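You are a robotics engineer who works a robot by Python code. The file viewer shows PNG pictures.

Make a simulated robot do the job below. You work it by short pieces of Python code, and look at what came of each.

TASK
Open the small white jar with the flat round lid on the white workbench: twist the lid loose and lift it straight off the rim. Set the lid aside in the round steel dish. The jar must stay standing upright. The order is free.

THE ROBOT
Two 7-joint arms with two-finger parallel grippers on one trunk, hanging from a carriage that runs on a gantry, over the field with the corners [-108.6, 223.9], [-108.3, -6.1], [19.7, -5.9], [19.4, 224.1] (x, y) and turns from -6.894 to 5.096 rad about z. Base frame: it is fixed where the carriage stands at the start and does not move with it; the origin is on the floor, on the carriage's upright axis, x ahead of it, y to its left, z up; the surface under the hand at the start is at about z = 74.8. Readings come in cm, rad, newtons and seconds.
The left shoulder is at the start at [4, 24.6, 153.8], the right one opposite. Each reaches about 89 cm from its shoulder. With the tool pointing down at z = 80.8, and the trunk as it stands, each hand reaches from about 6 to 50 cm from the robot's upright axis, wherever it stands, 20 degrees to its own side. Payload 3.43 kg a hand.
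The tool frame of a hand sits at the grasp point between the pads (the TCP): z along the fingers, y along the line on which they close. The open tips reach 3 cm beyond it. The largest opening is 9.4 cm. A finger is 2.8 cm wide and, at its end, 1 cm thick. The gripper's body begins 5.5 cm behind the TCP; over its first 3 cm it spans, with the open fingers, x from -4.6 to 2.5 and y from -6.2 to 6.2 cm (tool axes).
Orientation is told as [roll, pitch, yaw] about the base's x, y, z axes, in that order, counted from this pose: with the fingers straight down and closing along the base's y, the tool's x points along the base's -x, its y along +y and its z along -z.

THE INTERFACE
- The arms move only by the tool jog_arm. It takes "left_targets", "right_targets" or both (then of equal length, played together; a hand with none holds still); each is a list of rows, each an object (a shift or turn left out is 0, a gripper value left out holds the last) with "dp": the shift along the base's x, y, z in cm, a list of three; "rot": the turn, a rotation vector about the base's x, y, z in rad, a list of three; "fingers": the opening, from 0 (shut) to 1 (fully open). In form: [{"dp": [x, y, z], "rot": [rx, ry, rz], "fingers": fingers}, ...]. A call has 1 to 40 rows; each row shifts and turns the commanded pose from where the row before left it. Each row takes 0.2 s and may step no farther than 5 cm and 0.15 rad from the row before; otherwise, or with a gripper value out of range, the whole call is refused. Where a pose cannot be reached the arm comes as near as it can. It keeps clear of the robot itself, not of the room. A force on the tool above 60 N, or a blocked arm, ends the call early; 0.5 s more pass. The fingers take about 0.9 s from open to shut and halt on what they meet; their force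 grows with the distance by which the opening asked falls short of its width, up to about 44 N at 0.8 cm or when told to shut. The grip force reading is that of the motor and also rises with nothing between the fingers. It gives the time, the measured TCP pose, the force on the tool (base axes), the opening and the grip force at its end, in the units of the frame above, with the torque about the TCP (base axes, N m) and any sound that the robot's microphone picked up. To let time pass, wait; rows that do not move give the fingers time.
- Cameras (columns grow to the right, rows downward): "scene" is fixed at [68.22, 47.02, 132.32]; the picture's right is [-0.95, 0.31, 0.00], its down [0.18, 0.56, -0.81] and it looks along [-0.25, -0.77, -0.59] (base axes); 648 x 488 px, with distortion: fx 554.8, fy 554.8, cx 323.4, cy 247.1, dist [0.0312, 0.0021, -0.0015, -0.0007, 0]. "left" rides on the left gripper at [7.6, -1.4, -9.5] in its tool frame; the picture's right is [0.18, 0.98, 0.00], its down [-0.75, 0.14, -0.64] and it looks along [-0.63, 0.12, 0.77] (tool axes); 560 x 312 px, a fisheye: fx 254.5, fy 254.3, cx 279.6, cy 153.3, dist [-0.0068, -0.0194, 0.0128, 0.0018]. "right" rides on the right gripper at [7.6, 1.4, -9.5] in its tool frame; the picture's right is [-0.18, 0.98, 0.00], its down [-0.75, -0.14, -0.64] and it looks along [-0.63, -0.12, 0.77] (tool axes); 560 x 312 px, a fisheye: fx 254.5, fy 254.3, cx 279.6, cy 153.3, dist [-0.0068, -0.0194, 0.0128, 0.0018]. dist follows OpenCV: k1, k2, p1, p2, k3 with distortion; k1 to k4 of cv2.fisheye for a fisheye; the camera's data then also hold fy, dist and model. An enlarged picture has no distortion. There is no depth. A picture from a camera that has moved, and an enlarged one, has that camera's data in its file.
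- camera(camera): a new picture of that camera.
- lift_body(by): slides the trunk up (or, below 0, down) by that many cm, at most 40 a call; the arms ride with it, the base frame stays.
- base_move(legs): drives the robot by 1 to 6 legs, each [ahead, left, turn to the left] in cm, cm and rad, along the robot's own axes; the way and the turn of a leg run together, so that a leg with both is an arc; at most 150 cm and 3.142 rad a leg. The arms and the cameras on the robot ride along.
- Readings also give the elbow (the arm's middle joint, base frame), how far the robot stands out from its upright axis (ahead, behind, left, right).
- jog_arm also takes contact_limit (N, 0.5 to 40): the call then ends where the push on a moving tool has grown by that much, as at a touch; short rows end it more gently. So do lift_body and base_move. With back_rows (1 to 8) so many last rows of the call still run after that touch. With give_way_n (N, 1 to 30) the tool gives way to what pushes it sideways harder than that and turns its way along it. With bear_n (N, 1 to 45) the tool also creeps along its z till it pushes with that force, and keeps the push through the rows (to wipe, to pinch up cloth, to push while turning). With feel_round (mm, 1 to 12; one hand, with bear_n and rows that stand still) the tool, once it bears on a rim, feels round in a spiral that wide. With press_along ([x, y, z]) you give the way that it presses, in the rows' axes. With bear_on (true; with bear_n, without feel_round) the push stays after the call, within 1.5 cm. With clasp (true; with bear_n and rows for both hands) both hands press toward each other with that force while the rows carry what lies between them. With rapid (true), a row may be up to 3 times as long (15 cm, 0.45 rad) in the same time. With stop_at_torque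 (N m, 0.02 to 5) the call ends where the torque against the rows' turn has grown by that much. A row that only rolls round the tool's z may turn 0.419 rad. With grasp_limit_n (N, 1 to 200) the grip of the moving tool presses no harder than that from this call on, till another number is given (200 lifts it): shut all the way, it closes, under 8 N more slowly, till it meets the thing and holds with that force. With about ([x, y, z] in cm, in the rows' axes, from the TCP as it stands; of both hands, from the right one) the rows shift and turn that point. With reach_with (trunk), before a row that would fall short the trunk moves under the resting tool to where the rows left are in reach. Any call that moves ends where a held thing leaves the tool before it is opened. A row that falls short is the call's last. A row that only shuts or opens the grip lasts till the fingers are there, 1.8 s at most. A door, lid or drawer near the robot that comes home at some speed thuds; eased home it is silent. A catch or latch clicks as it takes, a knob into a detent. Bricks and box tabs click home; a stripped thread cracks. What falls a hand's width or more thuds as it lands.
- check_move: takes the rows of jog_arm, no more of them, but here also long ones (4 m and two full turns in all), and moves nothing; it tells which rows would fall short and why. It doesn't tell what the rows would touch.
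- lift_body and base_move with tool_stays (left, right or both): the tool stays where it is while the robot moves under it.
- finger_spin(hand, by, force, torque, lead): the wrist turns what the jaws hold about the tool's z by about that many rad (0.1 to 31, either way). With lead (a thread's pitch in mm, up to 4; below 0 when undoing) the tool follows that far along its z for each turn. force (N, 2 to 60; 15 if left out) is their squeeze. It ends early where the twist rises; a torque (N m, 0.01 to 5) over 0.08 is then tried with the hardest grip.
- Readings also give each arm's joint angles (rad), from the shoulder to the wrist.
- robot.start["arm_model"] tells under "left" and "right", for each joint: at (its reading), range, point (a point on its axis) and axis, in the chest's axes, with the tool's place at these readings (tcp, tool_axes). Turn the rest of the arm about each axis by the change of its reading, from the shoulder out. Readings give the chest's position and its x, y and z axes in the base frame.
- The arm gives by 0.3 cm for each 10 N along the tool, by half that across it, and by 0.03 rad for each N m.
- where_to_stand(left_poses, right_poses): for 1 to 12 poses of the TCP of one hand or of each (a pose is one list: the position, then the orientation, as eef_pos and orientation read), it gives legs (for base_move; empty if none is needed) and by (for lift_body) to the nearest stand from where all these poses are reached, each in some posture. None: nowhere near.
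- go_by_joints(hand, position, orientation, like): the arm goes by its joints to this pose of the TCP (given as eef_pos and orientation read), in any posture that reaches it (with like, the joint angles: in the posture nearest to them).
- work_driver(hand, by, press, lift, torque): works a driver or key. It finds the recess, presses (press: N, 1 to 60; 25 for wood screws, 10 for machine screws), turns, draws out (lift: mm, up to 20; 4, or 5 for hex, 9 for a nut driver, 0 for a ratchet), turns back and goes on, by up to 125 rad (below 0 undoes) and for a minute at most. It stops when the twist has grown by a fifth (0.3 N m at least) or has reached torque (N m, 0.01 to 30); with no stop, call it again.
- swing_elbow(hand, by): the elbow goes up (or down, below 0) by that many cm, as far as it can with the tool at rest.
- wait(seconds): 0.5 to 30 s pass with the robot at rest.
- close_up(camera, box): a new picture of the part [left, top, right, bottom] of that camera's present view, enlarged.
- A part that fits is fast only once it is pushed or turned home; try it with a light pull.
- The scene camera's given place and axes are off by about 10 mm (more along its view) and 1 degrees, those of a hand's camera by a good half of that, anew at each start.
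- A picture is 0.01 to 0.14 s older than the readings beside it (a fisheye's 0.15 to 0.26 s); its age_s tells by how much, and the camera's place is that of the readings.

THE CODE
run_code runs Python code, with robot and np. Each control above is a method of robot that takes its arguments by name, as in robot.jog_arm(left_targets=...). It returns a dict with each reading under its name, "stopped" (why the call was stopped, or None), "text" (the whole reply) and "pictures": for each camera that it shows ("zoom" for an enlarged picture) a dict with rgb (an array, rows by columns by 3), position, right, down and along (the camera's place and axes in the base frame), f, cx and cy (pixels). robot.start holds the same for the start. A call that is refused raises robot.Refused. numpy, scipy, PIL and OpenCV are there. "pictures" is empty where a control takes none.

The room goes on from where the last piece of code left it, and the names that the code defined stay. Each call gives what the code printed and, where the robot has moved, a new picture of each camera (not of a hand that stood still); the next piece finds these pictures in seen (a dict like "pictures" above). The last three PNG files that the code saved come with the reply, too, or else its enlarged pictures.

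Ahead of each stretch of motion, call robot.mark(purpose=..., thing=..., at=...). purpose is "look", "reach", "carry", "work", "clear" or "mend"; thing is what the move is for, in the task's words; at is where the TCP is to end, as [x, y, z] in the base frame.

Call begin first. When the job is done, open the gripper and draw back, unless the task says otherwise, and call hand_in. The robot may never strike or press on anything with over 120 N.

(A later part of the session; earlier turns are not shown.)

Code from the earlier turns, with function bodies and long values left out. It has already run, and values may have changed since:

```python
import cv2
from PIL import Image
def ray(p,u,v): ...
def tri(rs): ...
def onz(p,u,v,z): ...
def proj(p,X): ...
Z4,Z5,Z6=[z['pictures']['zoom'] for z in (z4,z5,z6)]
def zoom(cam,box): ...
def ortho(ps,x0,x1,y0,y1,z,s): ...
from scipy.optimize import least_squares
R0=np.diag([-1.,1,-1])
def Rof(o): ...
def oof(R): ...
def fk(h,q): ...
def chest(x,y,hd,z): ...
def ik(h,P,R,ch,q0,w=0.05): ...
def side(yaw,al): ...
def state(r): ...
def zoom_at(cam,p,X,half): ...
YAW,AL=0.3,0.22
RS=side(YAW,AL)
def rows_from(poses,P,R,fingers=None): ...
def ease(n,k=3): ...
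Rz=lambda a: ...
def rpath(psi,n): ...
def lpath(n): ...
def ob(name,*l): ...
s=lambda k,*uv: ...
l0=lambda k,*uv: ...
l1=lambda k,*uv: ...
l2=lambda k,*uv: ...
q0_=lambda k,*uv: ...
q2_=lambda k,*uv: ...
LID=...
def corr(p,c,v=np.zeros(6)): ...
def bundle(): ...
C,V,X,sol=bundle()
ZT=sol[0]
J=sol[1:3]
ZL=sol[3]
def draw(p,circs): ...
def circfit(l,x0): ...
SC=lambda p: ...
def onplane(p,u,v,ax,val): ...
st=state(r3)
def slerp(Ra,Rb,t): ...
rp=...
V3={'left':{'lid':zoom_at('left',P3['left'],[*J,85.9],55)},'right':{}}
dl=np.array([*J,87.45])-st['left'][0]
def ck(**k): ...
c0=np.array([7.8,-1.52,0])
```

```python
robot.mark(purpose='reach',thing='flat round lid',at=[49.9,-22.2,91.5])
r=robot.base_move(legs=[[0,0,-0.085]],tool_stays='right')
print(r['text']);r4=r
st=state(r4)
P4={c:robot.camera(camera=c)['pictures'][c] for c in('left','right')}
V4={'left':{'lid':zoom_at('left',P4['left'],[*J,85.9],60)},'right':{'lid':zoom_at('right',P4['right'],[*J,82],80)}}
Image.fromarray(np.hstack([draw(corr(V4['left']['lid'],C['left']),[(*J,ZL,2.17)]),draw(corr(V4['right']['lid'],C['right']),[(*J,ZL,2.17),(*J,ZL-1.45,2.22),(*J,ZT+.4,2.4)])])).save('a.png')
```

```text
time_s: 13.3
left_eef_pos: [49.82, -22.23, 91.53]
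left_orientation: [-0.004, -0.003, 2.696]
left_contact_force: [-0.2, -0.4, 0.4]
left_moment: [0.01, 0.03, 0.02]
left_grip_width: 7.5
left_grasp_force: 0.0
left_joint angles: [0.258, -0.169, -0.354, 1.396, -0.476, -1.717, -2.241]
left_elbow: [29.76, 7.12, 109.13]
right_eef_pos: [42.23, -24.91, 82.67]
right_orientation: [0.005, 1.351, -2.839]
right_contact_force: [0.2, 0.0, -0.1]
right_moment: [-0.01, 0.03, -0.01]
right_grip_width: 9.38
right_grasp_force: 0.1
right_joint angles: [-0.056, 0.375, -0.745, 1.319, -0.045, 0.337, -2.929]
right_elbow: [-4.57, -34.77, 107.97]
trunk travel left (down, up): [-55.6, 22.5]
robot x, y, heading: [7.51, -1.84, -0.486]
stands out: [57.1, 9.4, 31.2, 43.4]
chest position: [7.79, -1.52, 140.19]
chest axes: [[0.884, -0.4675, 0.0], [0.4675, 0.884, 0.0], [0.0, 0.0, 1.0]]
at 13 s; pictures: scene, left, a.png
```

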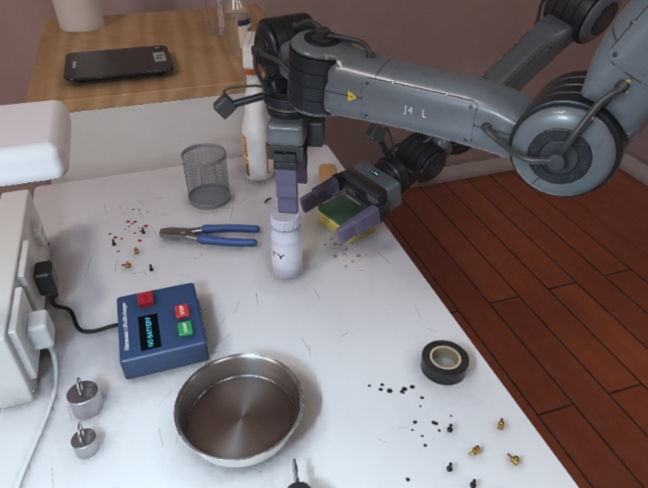

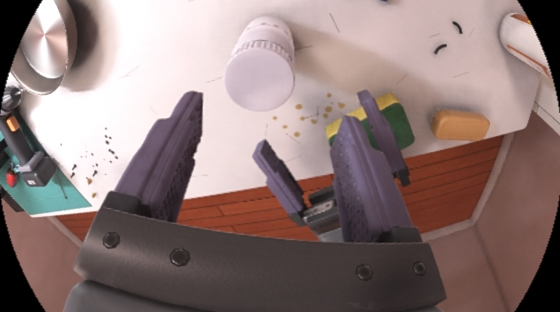

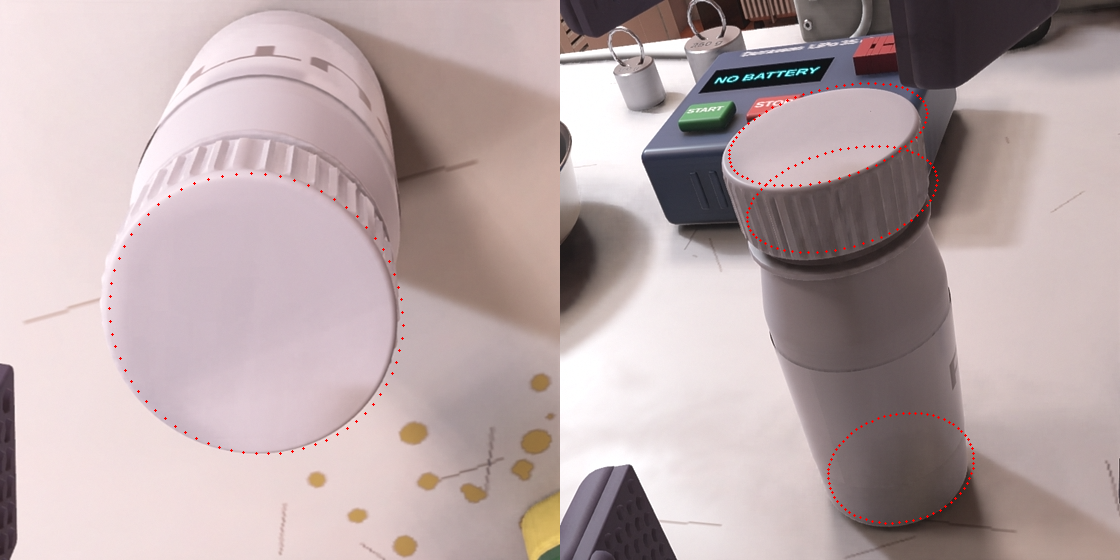

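```python
LID+=[('left','l3',V3['left']['lid'],[(73,335),(381,300),(243,176),(210,457)]),
('left','l4',V4['left']['lid'],[(105,305),(398,320),(252,173),(255,452)]),
('right','r4',V4['right']['lid'],[(164,157),(361,120),(295,88),(225,189)])]
for nme,uv in dict(C=(380,383),B=(128,466),D=(164,507)).items(): ob(nme,('left','l3',V3['left']['lid'],uv))
for nme,uv in dict(A=(413,432),B=(316,479),D=(357,515),C=(540,382)).items(): ob(nme,('left','l4',V4['left']['lid'],uv))
C,V,X,sol=bundle();ZT=sol[0];J=sol[1:3];ZL=sol[3]
def lidfit(p,uvs,z):
    return least_squares(lambda x:[np.linalg.norm(onz(p,*uv,z)[:2]-x[:2])-x[2] for uv in uvs],[*J,2.15]).x
for cam,vid,p,uvs in LID: print(vid,lidfit(corr(p,C[cam]),uvs,ZL))
n=7
rp=[(st['right'][0]+(np.array([*J,80.0])-st['right'][0])*np.array([t,t,t**2.5]),slerp(st['right'][1],RS,t)) for t in ease(n)]
rr=rows_from(rp,*st['right'],fingers=np.linspace(0.97,0.72,n))
ck(right_targets=rr)
```

```text
rms 0.4692902334589777 table,lid [ 74.79  51.28 -21.83  85.86   2.17] sd [0.1  0.04 0.03 0.09 0.01]
scene [ 0.21 -0.81  0.49] [-0.96  0.13 -0.14]
left [ 0.48 -0.4   0.57] [-0.02 -0.04  0.04]
right [-0.22 -0.84 -0.43] [-0.18 -0.47  0.25]
s [ 51.28 -21.84   2.2 ]
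l0 [ 51.34 -21.75   2.18]
r0 [ 51.28 -21.74   2.17]
l1 [ 51.27 -21.95   2.17]
l2 [ 51.28 -21.95   2.16]
r2 [ 51.29 -21.84   2.17]
l3 [ 51.3  -21.84   2.15]
l4 [ 51.29 -21.81   2.17]
r4 [ 51.22 -21.79   2.15]
    every row is in reach
at 13 s; pictures: scene
```

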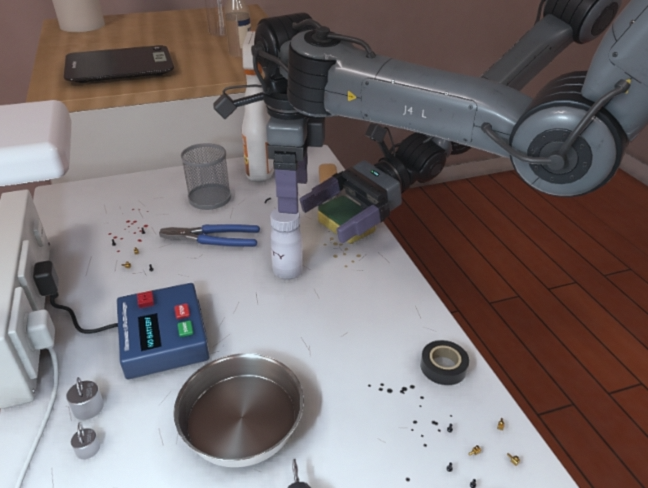

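```python
def show(r):
    for k in ('stopped','time_s'):print(k,r[k],end='; ')
    print()
    for h in('left','right'):
        print(h,*[r.get(f'{h}_{k}') for k in('eef_pos','orientation','contact_force','moment','grip_width','grasp_force')])
robot.mark(purpose='reach',thing='small white jar',at=[float(J[0]),float(J[1]),80.0])
r=robot.jog_arm(right_targets=rr);show(r)
err=np.array(r['right_eef_pos'])-[*J,80]
if r['stopped'] is None and abs(err@RS[:,1])<0.2 and np.linalg.norm(err)<0.4 and np.linalg.norm(r['right_contact_force'])<3:
    r=robot.jog_arm(right_targets=[{'fingers':0}],grasp_limit_n=40)
    print(r['text'])
r5=r
```

```text
stopped None; time_s 15.2; 
left [49.82, -22.23, 91.52] [-0.004, -0.003, 2.696] [0.0, -0.5, 0.1] [-0.05, -0.04, -0.01] 7.5 0.0
right [51.37, -21.8, 80.01] [-0.001, 1.353, -2.841] [0.1, 0.0, -0.2] [0.02, 0.02, 0.03] 6.82 0.1
time_s: 16.4
left_eef_pos: [49.81, -22.23, 91.52]
left_orientation: [-0.004, -0.003, 2.696]
left_contact_force: [-0.9, 0.2, -1.0]
left_mean force: [-0.05, -0.05, -0.18]
left_moment: [-0.01, 0.0, 0.02]
left_grip_width: 7.5
left_grasp_force: 0.1
left_joint angles: [0.258, -0.169, -0.354, 1.396, -0.476, -1.717, -2.243]
left_elbow: [29.7, 6.73, 108.88]
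right_eef_pos: [51.41, -21.75, 79.98]
right_orientation: [-0.003, 1.351, -2.845]
right_contact_force: [0.1, 0.3, -0.4]
right_mean force: [0.22, -0.06, 0.0]
right_moment: [0.02, 0.03, 0.01]
right_grip_width: 5.16
right_grasp_force: 44.3
right_joint angles: [0.248, 0.183, -1.042, 0.911, 0.166, 0.4, -2.721]
right_elbow: [7.16, -32.81, 107.98]
right joints allow a turn about the tool's z of: [3.491, -1.396]
trunk travel left (down, up): [-55.6, 22.5]
robot x, y, heading: [7.51, -1.84, -0.486]
stands out: [57.1, 9.4, 31.2, 36.6]
chest position: [7.78, -1.52, 140.16]
chest axes: [[0.8841, -0.4674, 0.0], [0.4674, 0.8841, 0.0], [0.0, 0.0, 1.0]]
at 16 s; pictures: scene, right
```

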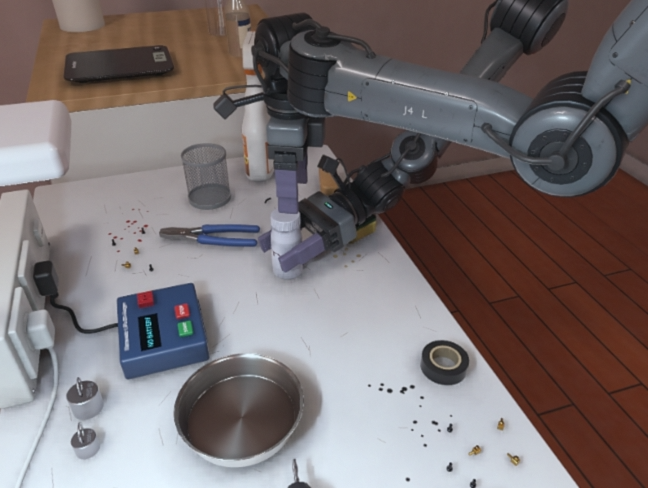

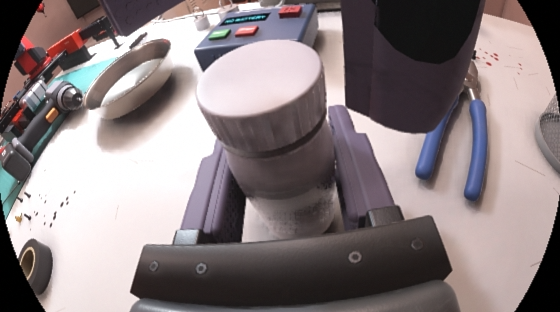

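```python
P5={c:robot.camera(camera=c)['pictures'][c] for c in('left','right')}
L5=zoom_at('left',P4['left'],[51.27,-21.86,85.9],60)
S5=zoom('scene',[236,150,396,295])
Image.fromarray(np.hstack([draw(corr(L5,C['left']),[(*J,ZL,2.17)]),np.pad(draw(SC(S5),[(*J,ZL,2.17),(*J,ZT+.4,2.4)]),((0,72),(0,0),(0,0)))])).save('a.png')
st=state(r5)
dl=np.array([*J,87.45])-st['left'][0]
ck(left_targets=[{'dp':list(dl/4),'fingers':0.65}]*4+[{'fingers':0.47}]+[{'rot':[0,0,0.2]}]*26+[{'dp':[0,0,1]}]*4)
```

```text
every row is in reach
at 16 s; pictures: scene, a.png
```

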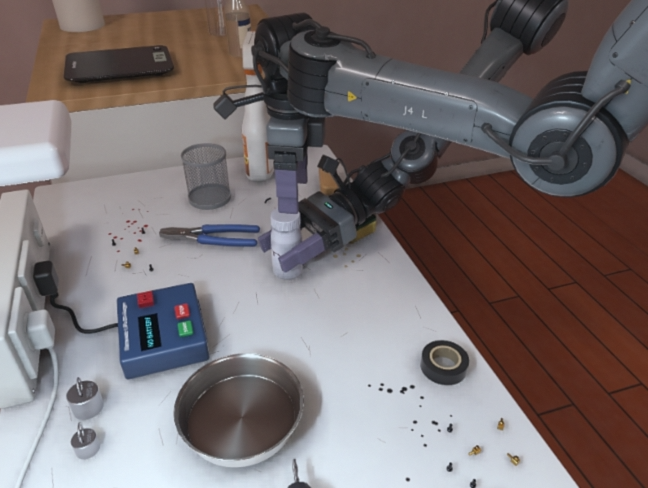

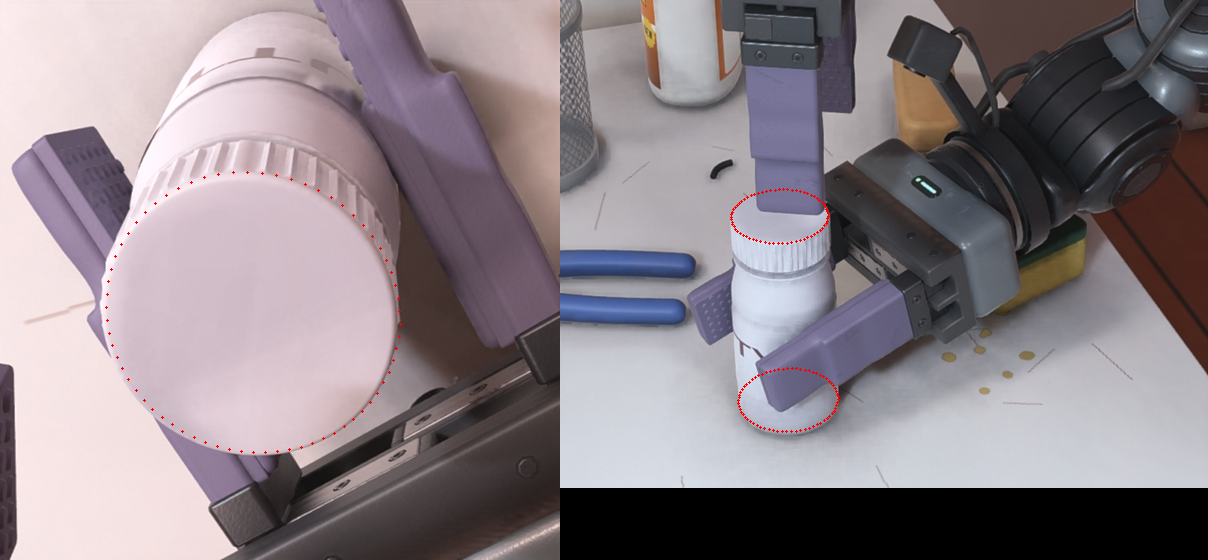

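```python
RL=Rz(2.696)@R0
tg=np.array([*J,87.45])
n=5
lp=[(st['left'][0]+(tg-st['left'][0])*np.array([1-(1-t)**2,1-(1-t)**2,t]),slerp(st['left'][1],RL,t)) for t in ease(n,2)]
robot.mark(purpose='reach',thing='flat round lid',at=[float(a) for a in tg])
r=robot.jog_arm(left_targets=rows_from(lp,*st['left'],fingers=0.62));show(r);r6=r
P6={c:robot.camera(camera=c)['pictures'][c] for c in('left','right')}
L6=zoom_at('left',P6['left'],[*J,85.9],85)
S6=zoom('scene',[246,190,326,260])
Image.fromarray(np.hstack([draw(corr(L6,C['left']),[(*r['left_eef_pos'][:2],ZL,2.17)]),np.pad(S6['rgb'],((0,72),(0,0),(0,0)))])).save('a.png')
Image.fromarray(P6['right']['rgb']).save('b.png')
```

```text
stopped None; time_s 17.7; 
left [51.23, -21.64, 87.42] [-0.004, -0.003, 2.696] [-0.3, -0.7, 0.1] [0.0, 0.04, 0.0] 5.8 0.1
right [51.4, -21.75, 79.98] [-0.001, 1.351, -2.843] [0.1, 0.6, 0.5] [0.0, 0.04, 0.01] 5.16 44.4
at 18 s; pictures: scene, left, a.png, b.png
```

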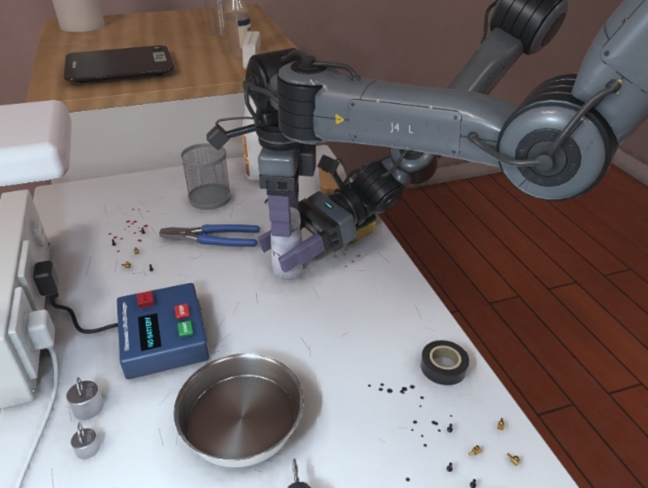

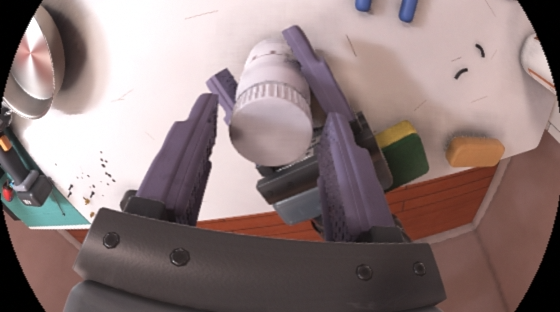

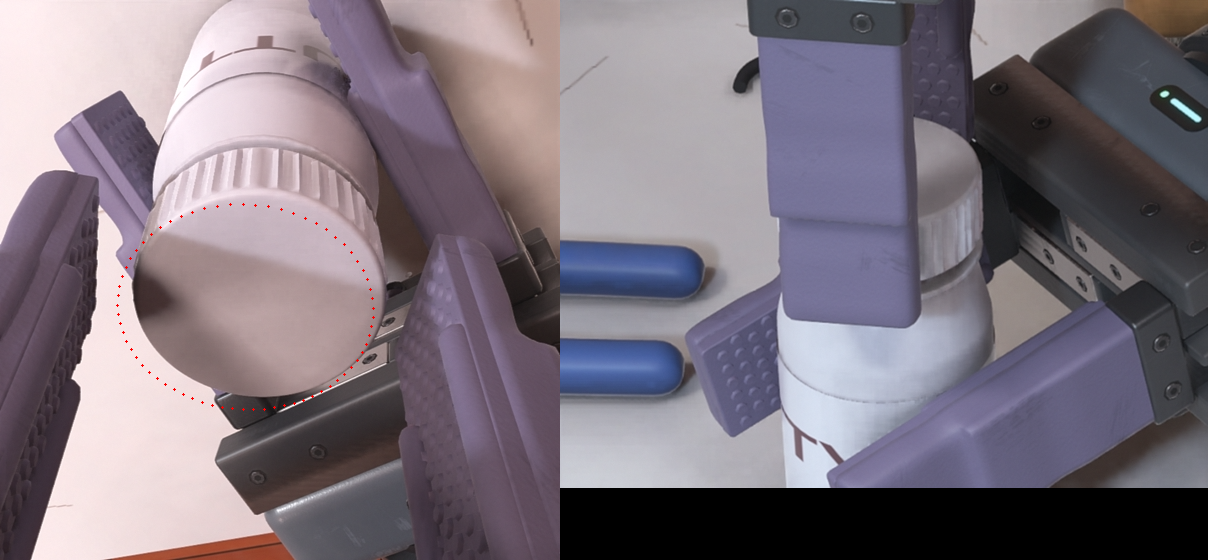

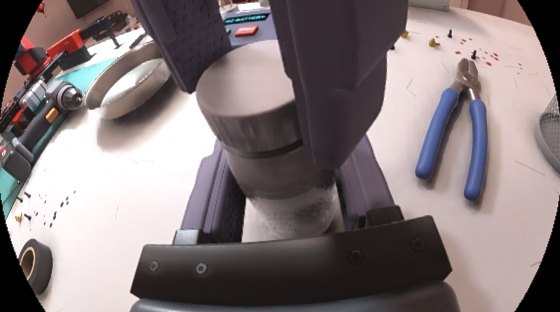

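```python
Lc=corr(L6,C['left'])
for z in (ZL-0.1,ZL,ZL+0.1):
    f=lidfit(Lc,[(133,295),(384,297),(258,189),(262,396)],z);print(z,f,f[:2]-r6['left_eef_pos'][:2])
st=state(r6);Pt,Rt=st['left']
tips=np.array([[x,y,3] for x in(1.4,-1.4) for y in(-2.9,2.9)])
print(proj(Lc,Pt+tips@Rt.T))
Sc=SC(S6)
tips=np.array([[x,y,3] for x in(1.4,-1.4) for y in(-3.9,)])
print(proj(Sc,Pt+tips@Rt.T),'seen (224,318),(358,326)')
Rc=corr(P6['right'],C['right'])
tips=np.array([[x,y,3] for x in(1.4,-1.4) for y in(-2.9,2.9,3.9)])
print(proj(Rc,Pt+tips@Rt.T))
Image.fromarray(cv2.resize(draw(Rc,[(*J,ZL,2.17),(*J,ZL-1.45,2.2)]),None,fx=2,fy=2)).save('a.png')
```

```text
85.76274492562595 [ 51.39 -21.92   2.13] [ 0.16 -0.28]
85.86274492562595 [ 51.46 -21.94   2.11] [ 0.23 -0.3 ]
85.96274492562594 [ 51.52 -21.96   2.09] [ 0.29 -0.32]
[[ 91.53 176.59]
 [420.65 231.41]
 [ 88.34 308.08]
 [379.41 350.51]]
[[225.67 327.07]
 [356.4  337.09]] seen (224,318),(358,326)
[[239.4   63.31]
 [352.55 104.3 ]
 [378.73 115.51]
 [193.31  99.55]
 [303.58 161.64]
 [332.66 178.16]]
at 18 s; pictures: a.png
```

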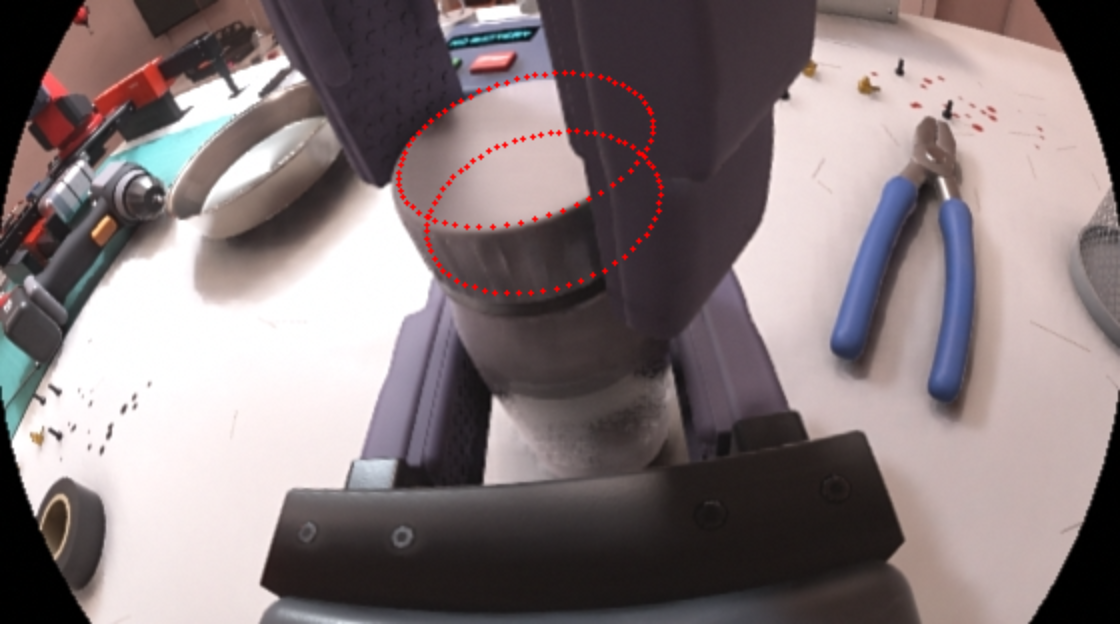

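```python
robot.mark(purpose='reach',thing='flat round lid',at=[51.31,-21.82,87.17])
r=robot.jog_arm(left_targets=[{'dp':[0.08,-0.18,-0.25],'fingers':0.55},{'fingers':0}]);show(r);r7=r
print(r['text'])
S7=zoom('scene',[246,200,336,285])
```

```text
stopped None; time_s 18.9; 
left [51.34, -21.84, 87.35] [-0.002, -0.003, 2.696] [-0.1, 0.5, 0.0] [0.05, 0.0, -0.01] 4.27 43.8
right [51.39, -21.8, 79.98] [-0.003, 1.351, -2.845] [-0.3, -1.4, 0.3] [0.05, -0.02, 0.01] 5.16 44.1
time_s: 18.9
left_eef_pos: [51.34, -21.84, 87.35]
left_orientation: [-0.002, -0.003, 2.696]
left_contact_force: [-0.1, 0.5, 0.0]
left_moment: [0.05, 0.0, -0.01]
left_grip_width: 4.27
left_grasp_force: 43.8
left_joint angles: [0.305, -0.127, -0.375, 1.243, -0.471, -1.578, -2.234]
left_elbow: [31.57, 7.55, 109.39]
right_eef_pos: [51.39, -21.8, 79.98]
right_orientation: [-0.003, 1.351, -2.845]
right_contact_force: [-0.3, -1.4, 0.3]
right_moment: [0.05, -0.02, 0.01]
right_grip_width: 5.16
right_grasp_force: 44.1
right_joint angles: [0.248, 0.183, -1.042, 0.911, 0.168, 0.401, -2.721]
right_elbow: [7.16, -32.81, 107.98]
left joints allow a turn about the tool's z of: [2.967, -1.745]
trunk travel left (down, up): [-55.6, 22.5]
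robot x, y, heading: [7.51, -1.84, -0.486]
stands out: [58.4, 9.4, 31.0, 36.6]
chest position: [7.78, -1.53, 140.16]
chest axes: [[0.8841, -0.4674, 0.0], [0.4674, 0.8841, -0.0001], [0.0, 0.0001, 1.0]]
at 19 s; pictures: scene, left, 114_zoom.png
```

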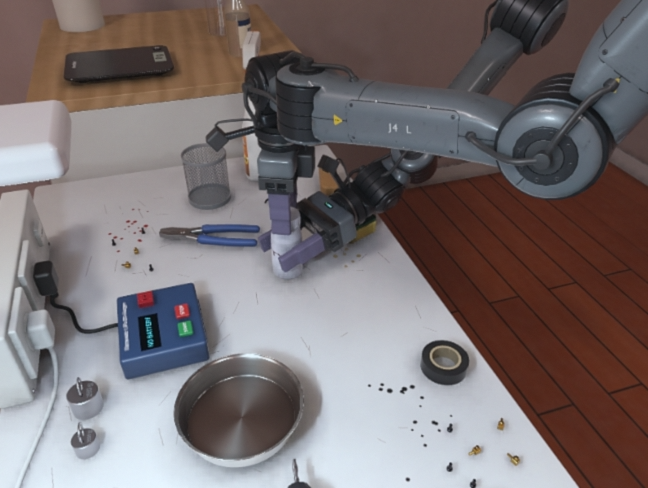

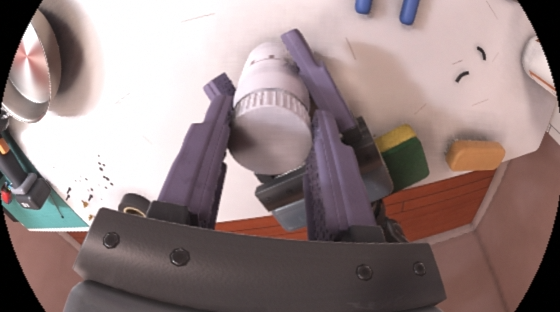

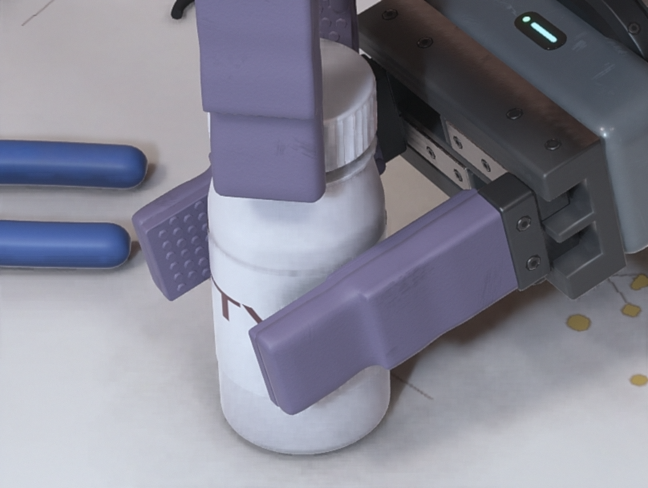

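```python
LEAD=0.3/(2*np.pi)
tw=lambda angs:[{'rot':[0,0,a],'dp':[0,0,a*LEAD]} for a in angs]
t=robot.check_move(left_targets=tw([0.06,0.1]+[0.14]*36))['text'];print(t)
if 'every row' in t:
    robot.mark(purpose='work',thing='flat round lid',at=[51.34,-21.84,87.6])
    r=robot.jog_arm(left_targets=tw([0.06,0.1]+[0.14]*9));show(r);r8=r
    print(r['text'])
    S8=zoom('scene',[246,200,336,285])
```

```text
every row is in reach
stopped None; time_s 21.5; 
left [51.39, -21.92, 87.38] [-0.005, 0.004, -2.173] [1.0, 4.3, 1.0] [0.01, -0.01, -0.02] 4.27 44.1
right [51.28, -22.01, 80.04] [-0.02, 1.354, -2.864] [-0.5, -3.7, -0.6] [0.22, -0.05, 0.07] 5.16 43.8
time_s: 21.5
left_eef_pos: [51.39, -21.92, 87.38]
left_orientation: [-0.005, 0.004, -2.173]
left_contact_force: [1.0, 4.3, 1.0]
left_moment: [0.01, -0.01, -0.02]
left_grip_width: 4.27
left_grasp_force: 44.1
left_joint angles: [0.276, -0.143, -0.478, 1.274, 0.159, -1.59, -1.347]
left_elbow: [30.58, 7.45, 108.87]
right_eef_pos: [51.28, -22.01, 80.04]
right_orientation: [-0.02, 1.354, -2.864]
right_contact_force: [-0.5, -3.7, -0.6]
right_moment: [0.22, -0.05, 0.07]
right_grip_width: 5.16
right_grasp_force: 43.8
right_joint angles: [0.25, 0.183, -1.04, 0.909, 0.164, 0.407, -2.717]
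right_elbow: [7.16, -32.81, 107.98]
left joints allow a turn about the tool's z of: [4.363, -0.349]
trunk travel left (down, up): [-55.6, 22.5]
robot x, y, heading: [7.51, -1.84, -0.486]
stands out: [53.1, 9.4, 31.1, 36.6]
chest position: [7.79, -1.53, 140.16]
chest axes: [[0.8841, -0.4674, 0.0001], [0.4674, 0.8841, 0.0], [0.0, 0.0001, 1.0]]
at 21 s; pictures: scene, left, 118_zoom.png
```

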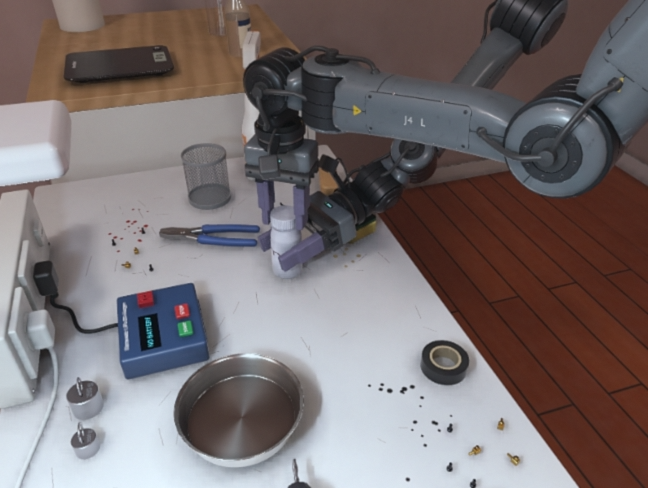

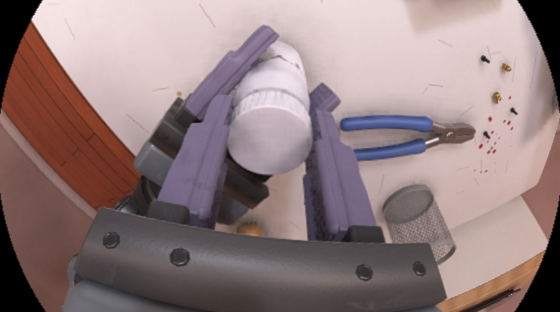

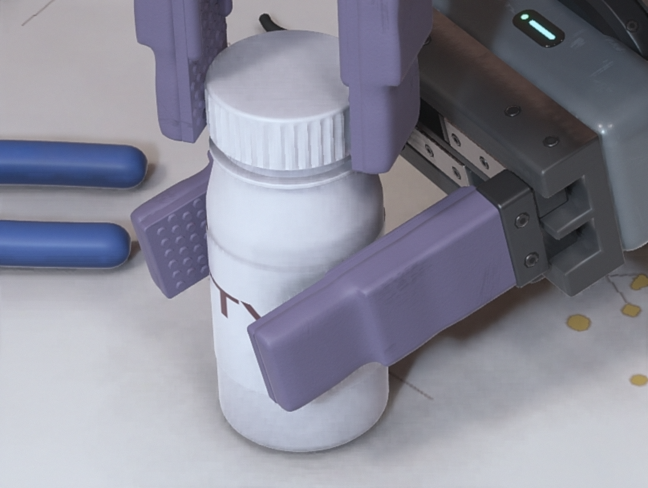

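```python
turned=1.42
print(robot.check_move(left_targets=tw([0.14]*34))['text'][:200])
def Fl(r): return (np.array(r['left_contact_force'])-np.array(r['right_contact_force']))/2
r=r8
robot.mark(purpose='work',thing='flat round lid',at=[51.34,-21.84,87.6])
for k in range(2):
    F=Fl(r);n=9
    rows=[{'rot':[0,0,0.145],'dp':[0.045*F[0]/n,0.045*F[1]/n,0.145*LEAD+0.02*max(F[2],0)/n]} for i in range(n)]
    t=robot.check_move(left_targets=rows)['text']
    if 'every row' not in t: print(t);break
    r=robot.jog_arm(left_targets=rows);show(r);turned+=0.145*n
    if r['stopped'] or np.linalg.norm(Fl(r))>9: break
r9=r;print(turned,r['left_joint angles'])
S9=zoom('scene',[246,200,336,285])
```

```text
left hand would fall short: row 34 (row 34: the arm would meet the robot's body; short by 0.0 cm and 0.14 rad; another posture of the arm reaches the last pose; with reach_with the robot looks for a p
stopped None; time_s 23.8; 
left [51.34, -21.88, 87.44] [0.0, 0.004, -0.859] [-1.3, 2.3, -0.4] [0.0, 0.03, -0.03] 4.27 43.9
right [51.39, -21.92, 79.98] [-0.026, 1.35, -2.867] [1.4, -2.6, -0.3] [0.16, 0.04, 0.03] 5.16 43.5
stopped None; time_s 26.0; 
left [51.17, -21.7, 87.62] [-0.004, 0.0, 0.447] [-0.2, -2.4, 0.1] [-0.02, -0.06, -0.04] 4.27 43.9
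right [51.35, -21.77, 79.93] [0.004, 1.351, -2.836] [1.4, 1.7, -0.6] [-0.06, 0.04, 0.04] 5.16 43.6
4.029999999999999 [0.279, -0.164, -0.527, 1.26, 0.515, -1.581, 0.967]
at 26 s; pictures: scene, left, 125_zoom.png
```

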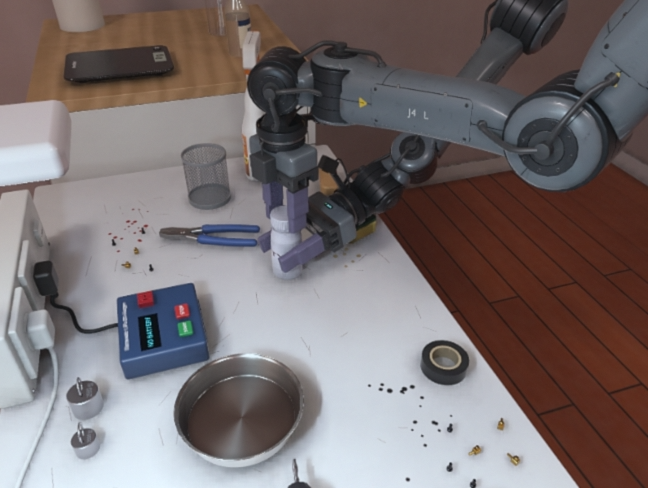

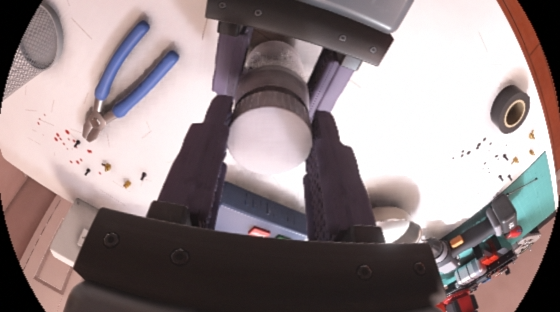

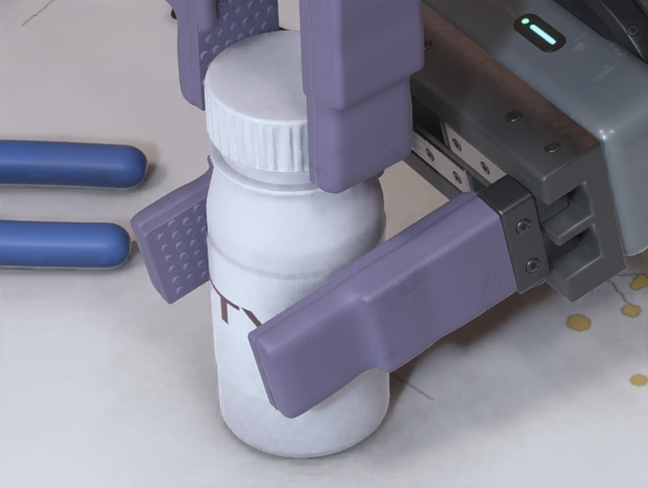

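```python
F=Fl(r9);n=12
rows=[{'rot':[0,0,0.14],'dp':[0.045*F[0]/n,0.06*F[1]/n,0.14*LEAD]} for i in range(n)]
rows+=[{'dp':[0,0,0.12]},{'dp':[0,0,0.12]}]
t=robot.check_move(left_targets=rows+[{'dp':[0,0,1]}]*3)['text'];print(t[:200])
if 'every row' in t:
    robot.mark(purpose='work',thing='flat round lid',at=[51.2,-21.8,87.9])
    r=robot.jog_arm(left_targets=rows);show(r);turned+=0.14*n
    r10=r;print(turned,r['left_joint angles']);print([l for l in r['text'].split('\n') if 'sound' in l or 'heard' in l])
    S10=zoom('scene',[246,200,336,285])
```

```text
every row is in reach
stopped None; time_s 29.0; 
left [51.16, -21.72, 87.86] [-0.004, 0.001, 2.122] [0.0, -1.7, -0.3] [-0.03, 0.0, -0.02] 4.27 44.1
right [51.34, -21.83, 80.01] [0.01, 1.352, -2.833] [-1.6, 1.7, 0.5] [-0.07, -0.02, -0.02] 5.16 43.5
5.709999999999999 [0.284, -0.159, -0.538, 1.265, 0.513, -1.592, 2.655]
[]
at 29 s; pictures: scene, left, 129_zoom.png
```

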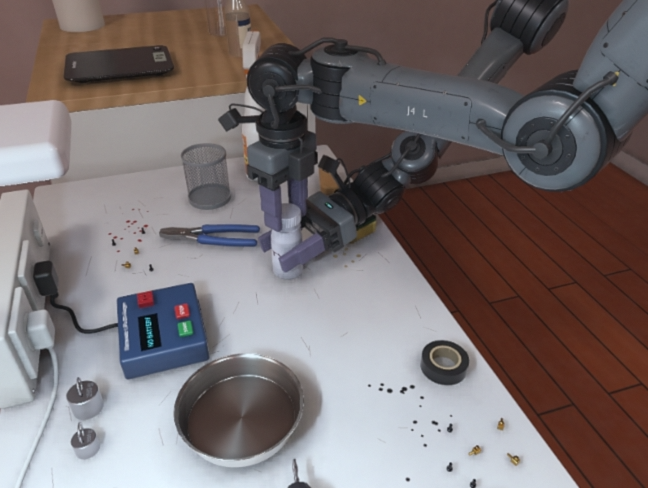

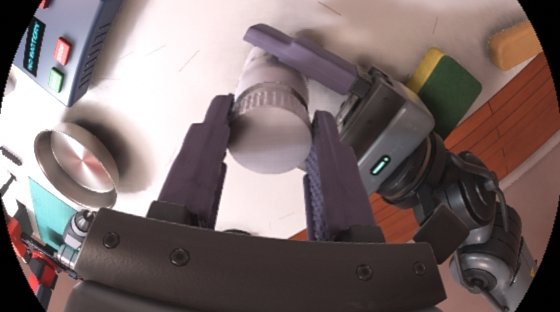

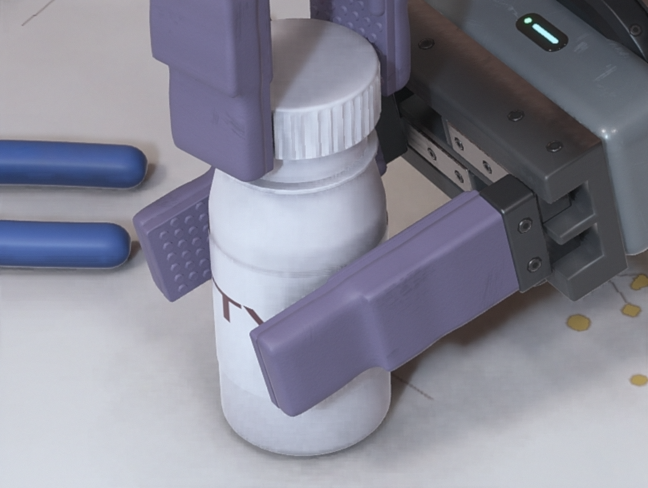

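```python
robot.mark(purpose='work',thing='flat round lid',at=[51.2,-21.8,90.9])
r=robot.jog_arm(left_targets=[{'dp':[0.03,-0.06,0.2]},{'dp':[0.02,-0.03,0.25]},{'dp':[0,0,0.3]},{'dp':[0,0,0.35]},{'dp':[0,0,0.4]}]+[{'dp':[0,0,0.5]}]*3,contact_limit=6);show(r);r11=r
S11=zoom('scene',[236,180,346,285])
```

```text
stopped None; time_s 31.0; 
left [51.14, -21.96, 90.91] [-0.004, 0.001, 2.12] [0.4, 0.3, -0.7] [-0.03, -0.02, 0.03] 4.27 43.8
right [51.37, -21.86, 80.0] [0.0, 1.351, -2.84] [-0.1, 0.4, -0.3] [-0.03, -0.04, 0.0] 5.16 43.7
at 31 s; pictures: scene, left, 132_zoom.png
```

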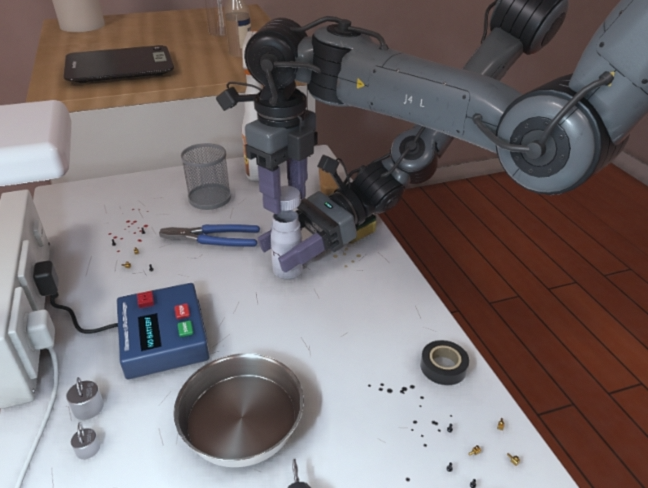

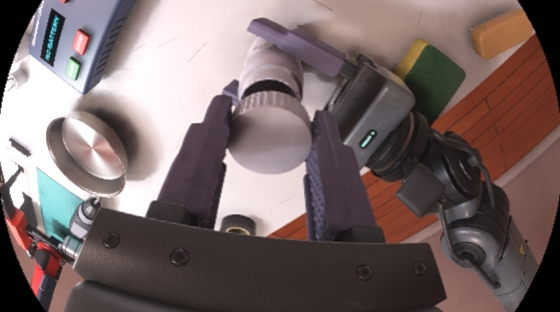

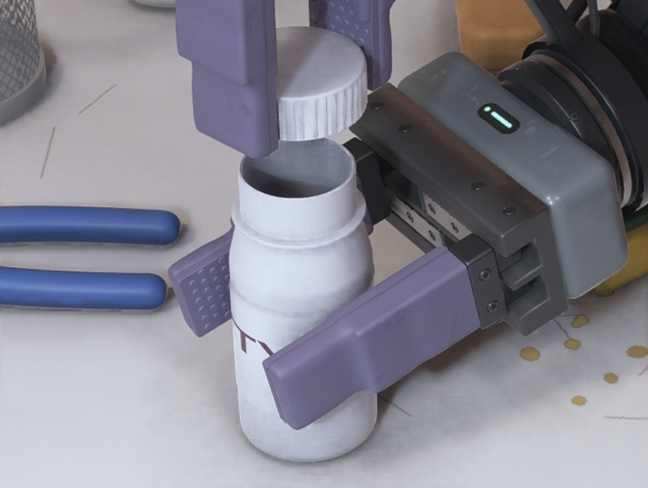

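```python
P11=dict(seen)
D11=zoom_at('left',P11['left'],[64.1,4.3,76],55)
Dc=corr(D11,C['left'])
Image.fromarray(draw(Dc,[(64.06,4.44,79,7.48),(64.06,4.3,75.5,0.1)])).save('a.png')
st=state(r11)
D=np.array([64.05,4.3])
n=13
def cpath():
    out=[]
    for t in ease(n):
        u=1-(1-t)**1.5
        out.append((st['left'][0]+(np.array([*D,80.0])-st['left'][0])*np.array([u,u,t**2.6]),Rz(-0.6*t)@st['left'][1]))
    return out
lp=cpath()
for p,_ in lp: print(p,round(np.linalg.norm(p[:2]-D),1))
lr=rows_from(lp,*st['left'])
ck(left_targets=lr+[{'dp':[0,0,-1.2]}]*2+[{'dp':[0,0,4]}]*3)
```

```text
[ 51.72 -20.78  90.91] 27.9
[ 52.86 -18.46  90.89] 25.4
[ 54.5  -15.13  90.78] 21.7
[ 56.04 -11.99  90.54] 18.1
[57.5  -9.03 90.12] 14.9
[58.85 -6.28 89.51] 11.8
[60.09 -3.75 88.65] 9.0
[61.22 -1.46 87.54] 6.4
[62.21  0.56 86.14] 4.2
[63.05  2.26 84.44] 2.3
[63.7   3.58 82.39] 0.8
[63.98  4.16 80.84] 0.2
[64.05  4.3  80.  ] 0.0
    every row is in reach
at 31 s; pictures: scene, a.png
```

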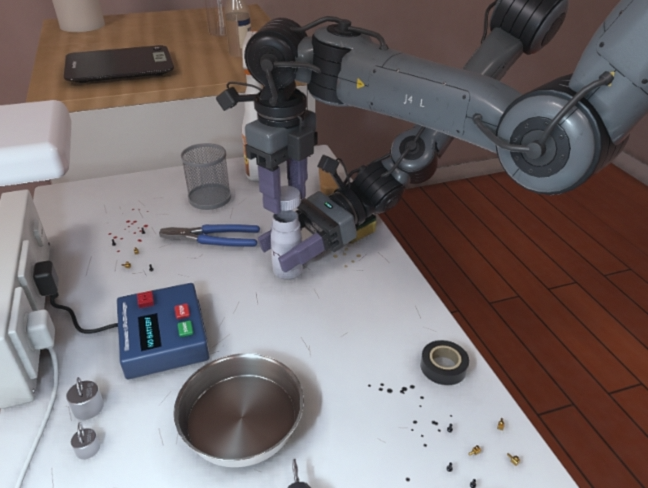

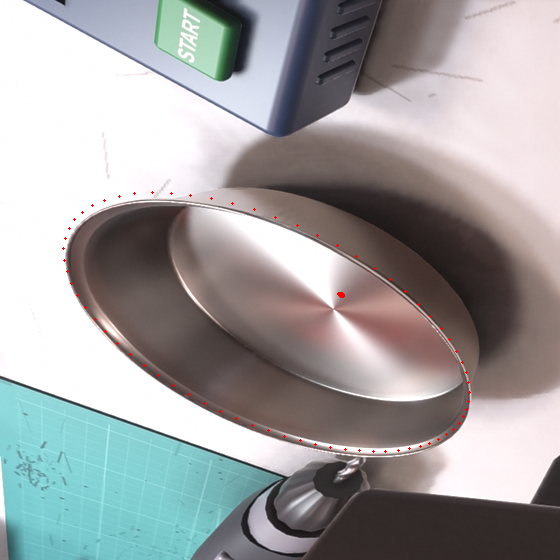

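```python
fl,res=tri([ray(Dc,334,309),ray(SC(Z4),330,269)]);print('floor',fl,res)
assert 74.8<fl[2]<76.6
robot.mark(purpose='carry',thing='flat round lid',at=[64.05,4.3,float(fl[2]+3.0)])
r=robot.jog_arm(left_targets=lr);show(r)
if r['stopped'] is None and np.linalg.norm(r['left_contact_force'])<3:
    r=robot.jog_arm(left_targets=[{'dp':[0,0,-0.3]}]*2+[{'dp':[0,0,-0.15]}]*11,contact_limit=2.5);show(r);print(r['text'][:400])
r12=r
S12=zoom('scene',[160,340,320,480])
```

```text
floor [63.99  4.62 76.17] [array([ 0.12, -0.02,  0.01]), array([-0.12,  0.02, -0.01])]
stopped None; time_s 34.1; 
left [64.13, 4.4, 79.89] [0.001, 0.0, 1.524] [-0.4, 0.3, 0.1] [-0.02, -0.01, 0.0] 4.27 43.7
right [51.37, -21.85, 80.0] [-0.002, 1.351, -2.842] [-0.3, 1.3, 0.0] [0.0, -0.04, 0.02] 5.16 44.3
stopped stopped in row 5 (left hand): the force on the tool changed by as much as was asked; the commanded pose now lies on the row's line, as far along as the tool got; time_s 35.6; 
left [64.19, 4.4, 79.23] [0.001, 0.0, 1.524] [-0.6, 0.2, 1.0] [0.02, 0.03, 0.0] 4.27 43.8
right [51.37, -21.85, 80.0] [0.0, 1.351, -2.84] [-1.0, -0.5, 0.6] [-0.01, 0.04, 0.01] 5.16 43.5
time_s: 35.6
left_eef_pos: [64.19, 4.4, 79.23]
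left_orientation: [0.001, 0.0, 1.524]
left_contact_force: [-0.6, 0.2, 1.0]
left_moment: [0.02, 0.03, 0.0]
left_grip_width: 4.27
left_grasp_force: 43.8
left_joint angles: [0.169, 0.003, 0.159, 1.232, 0.134, -1.4, 1.719]
left_elbow: [30.95, 14.85, 107.47]
right_eef_pos: [51.37, -21.85, 80.0]
right_orientation: [0.0, 1.351, -2.84]
right_contact_force: [-
at 36 s; pictures: scene, left, 139_zoom.png
```

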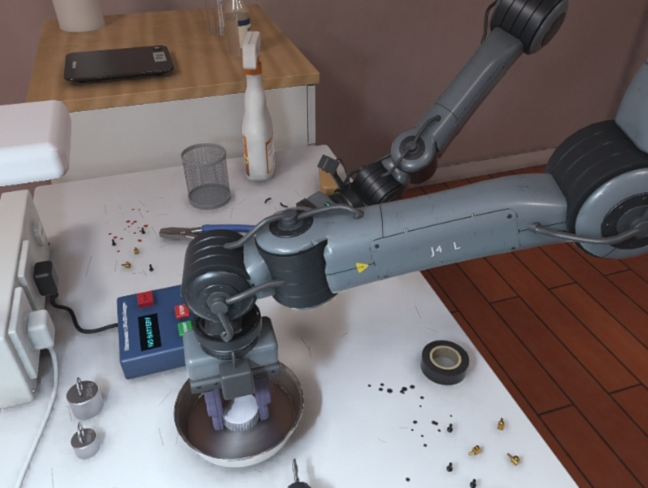

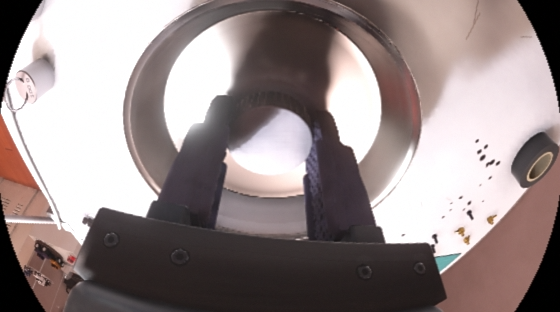

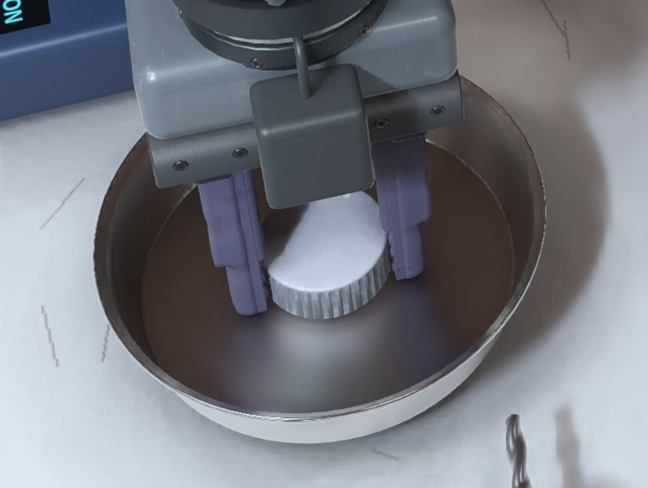

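```python
st=state(r12);n=8
lt=st['left'][0]+[-6,2,14];rt=st['right'][0]+[-11*np.cos(YAW),-11*np.sin(YAW),5]
lp=[(st['left'][0]+(lt-st['left'][0])*np.array([t**2.5,t**2.5,t]),st['left'][1]) for t in ease(n)]
rp=[(st['right'][0]+(rt-st['right'][0])*t,st['right'][1]) for t in ease(n)]
lr=rows_from(lp,*st['left']);rr=rows_from(rp,*st['right'])
t=robot.check_move(left_targets=lr,right_targets=rr)['text'];print(t)
if 'every row' in t:
    robot.mark(purpose='clear',thing='flat round lid and small white jar',at=[float(a) for a in lt])
    r=robot.jog_arm(left_targets=[{'fingers':0.7}],right_targets=[{'fingers':0.85}]);show(r)
    if r['left_grip_width']>6 and r['right_grip_width']>7:
        r=robot.jog_arm(left_targets=lr,right_targets=rr);show(r)
    r13=r
    E1=zoom('scene',[236,195,336,295]);E2=zoom('scene',[160,340,320,480])
```

```text
every row is in reach
stopped None; time_s 36.3; 
left [64.19, 4.4, 79.23] [0.001, 0.0, 1.524] [0.5, -0.4, -0.6] [-0.04, 0.0, -0.02] 6.54 0.5
right [51.37, -21.85, 80.0] [0.0, 1.351, -2.84] [-0.8, 0.3, -0.6] [-0.01, 0.03, 0.01] 7.94 0.0
stopped None; time_s 38.4; 
left [58.08, 6.19, 93.25] [0.001, 0.0, 1.524] [0.5, -0.6, 1.6] [0.03, -0.02, -0.01] 6.54 0.1
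right [40.8, -24.99, 85.11] [0.0, 1.351, -2.84] [-0.7, 0.2, 0.1] [0.02, 0.03, -0.02] 7.94 0.1
at 38 s; pictures: scene, right, left, 144_zoom.png, 145_zoom.png
```

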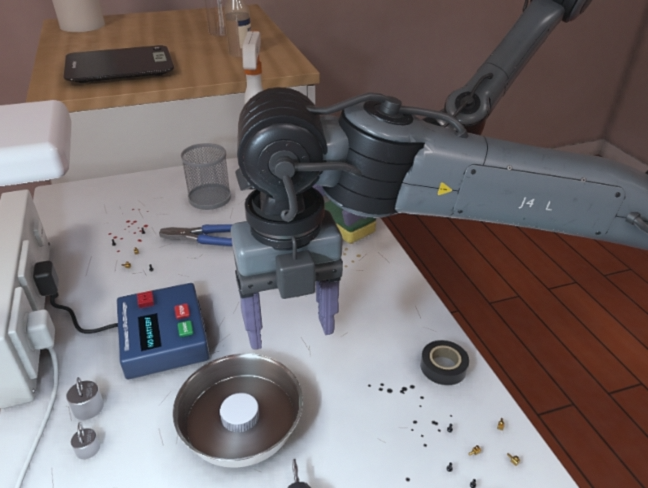

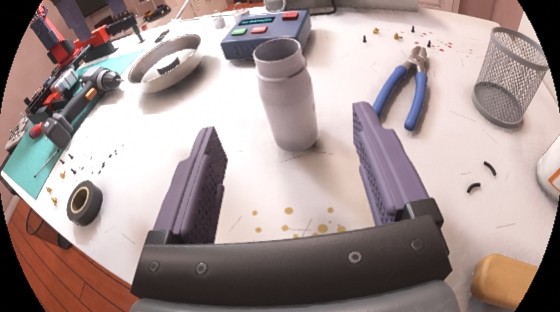

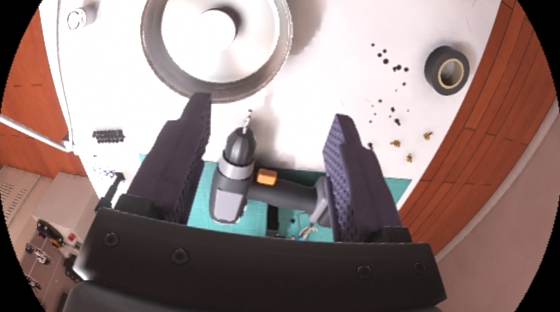

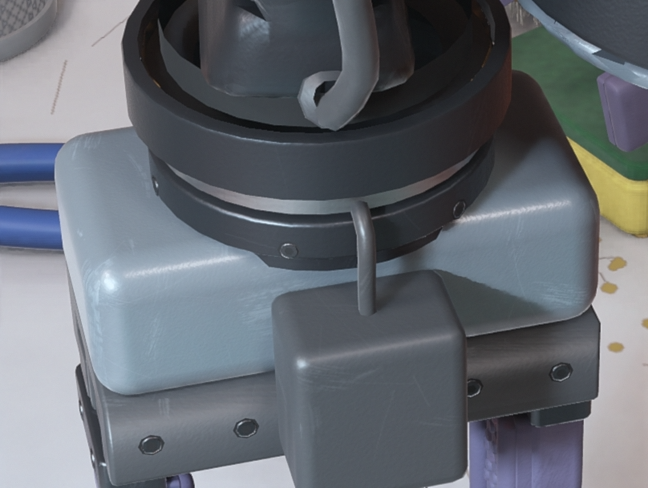

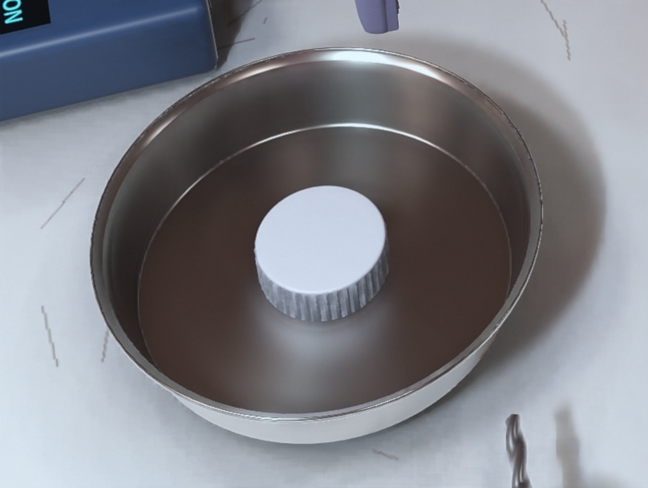

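```python
E3=zoom_at('right',seen['right'],[*J,81],75)
Image.fromarray(draw(corr(E3,C['right']),[(*J,85.55,1.95),(*J,ZT+.4,2.4)])).save('a.png')
print(onz(SC(E2),90,260,79)-onz(SC(Z4),94,260,79))
```

```text
[ 0.12 -0.04  0.  ]
at 38 s; pictures: a.png
```

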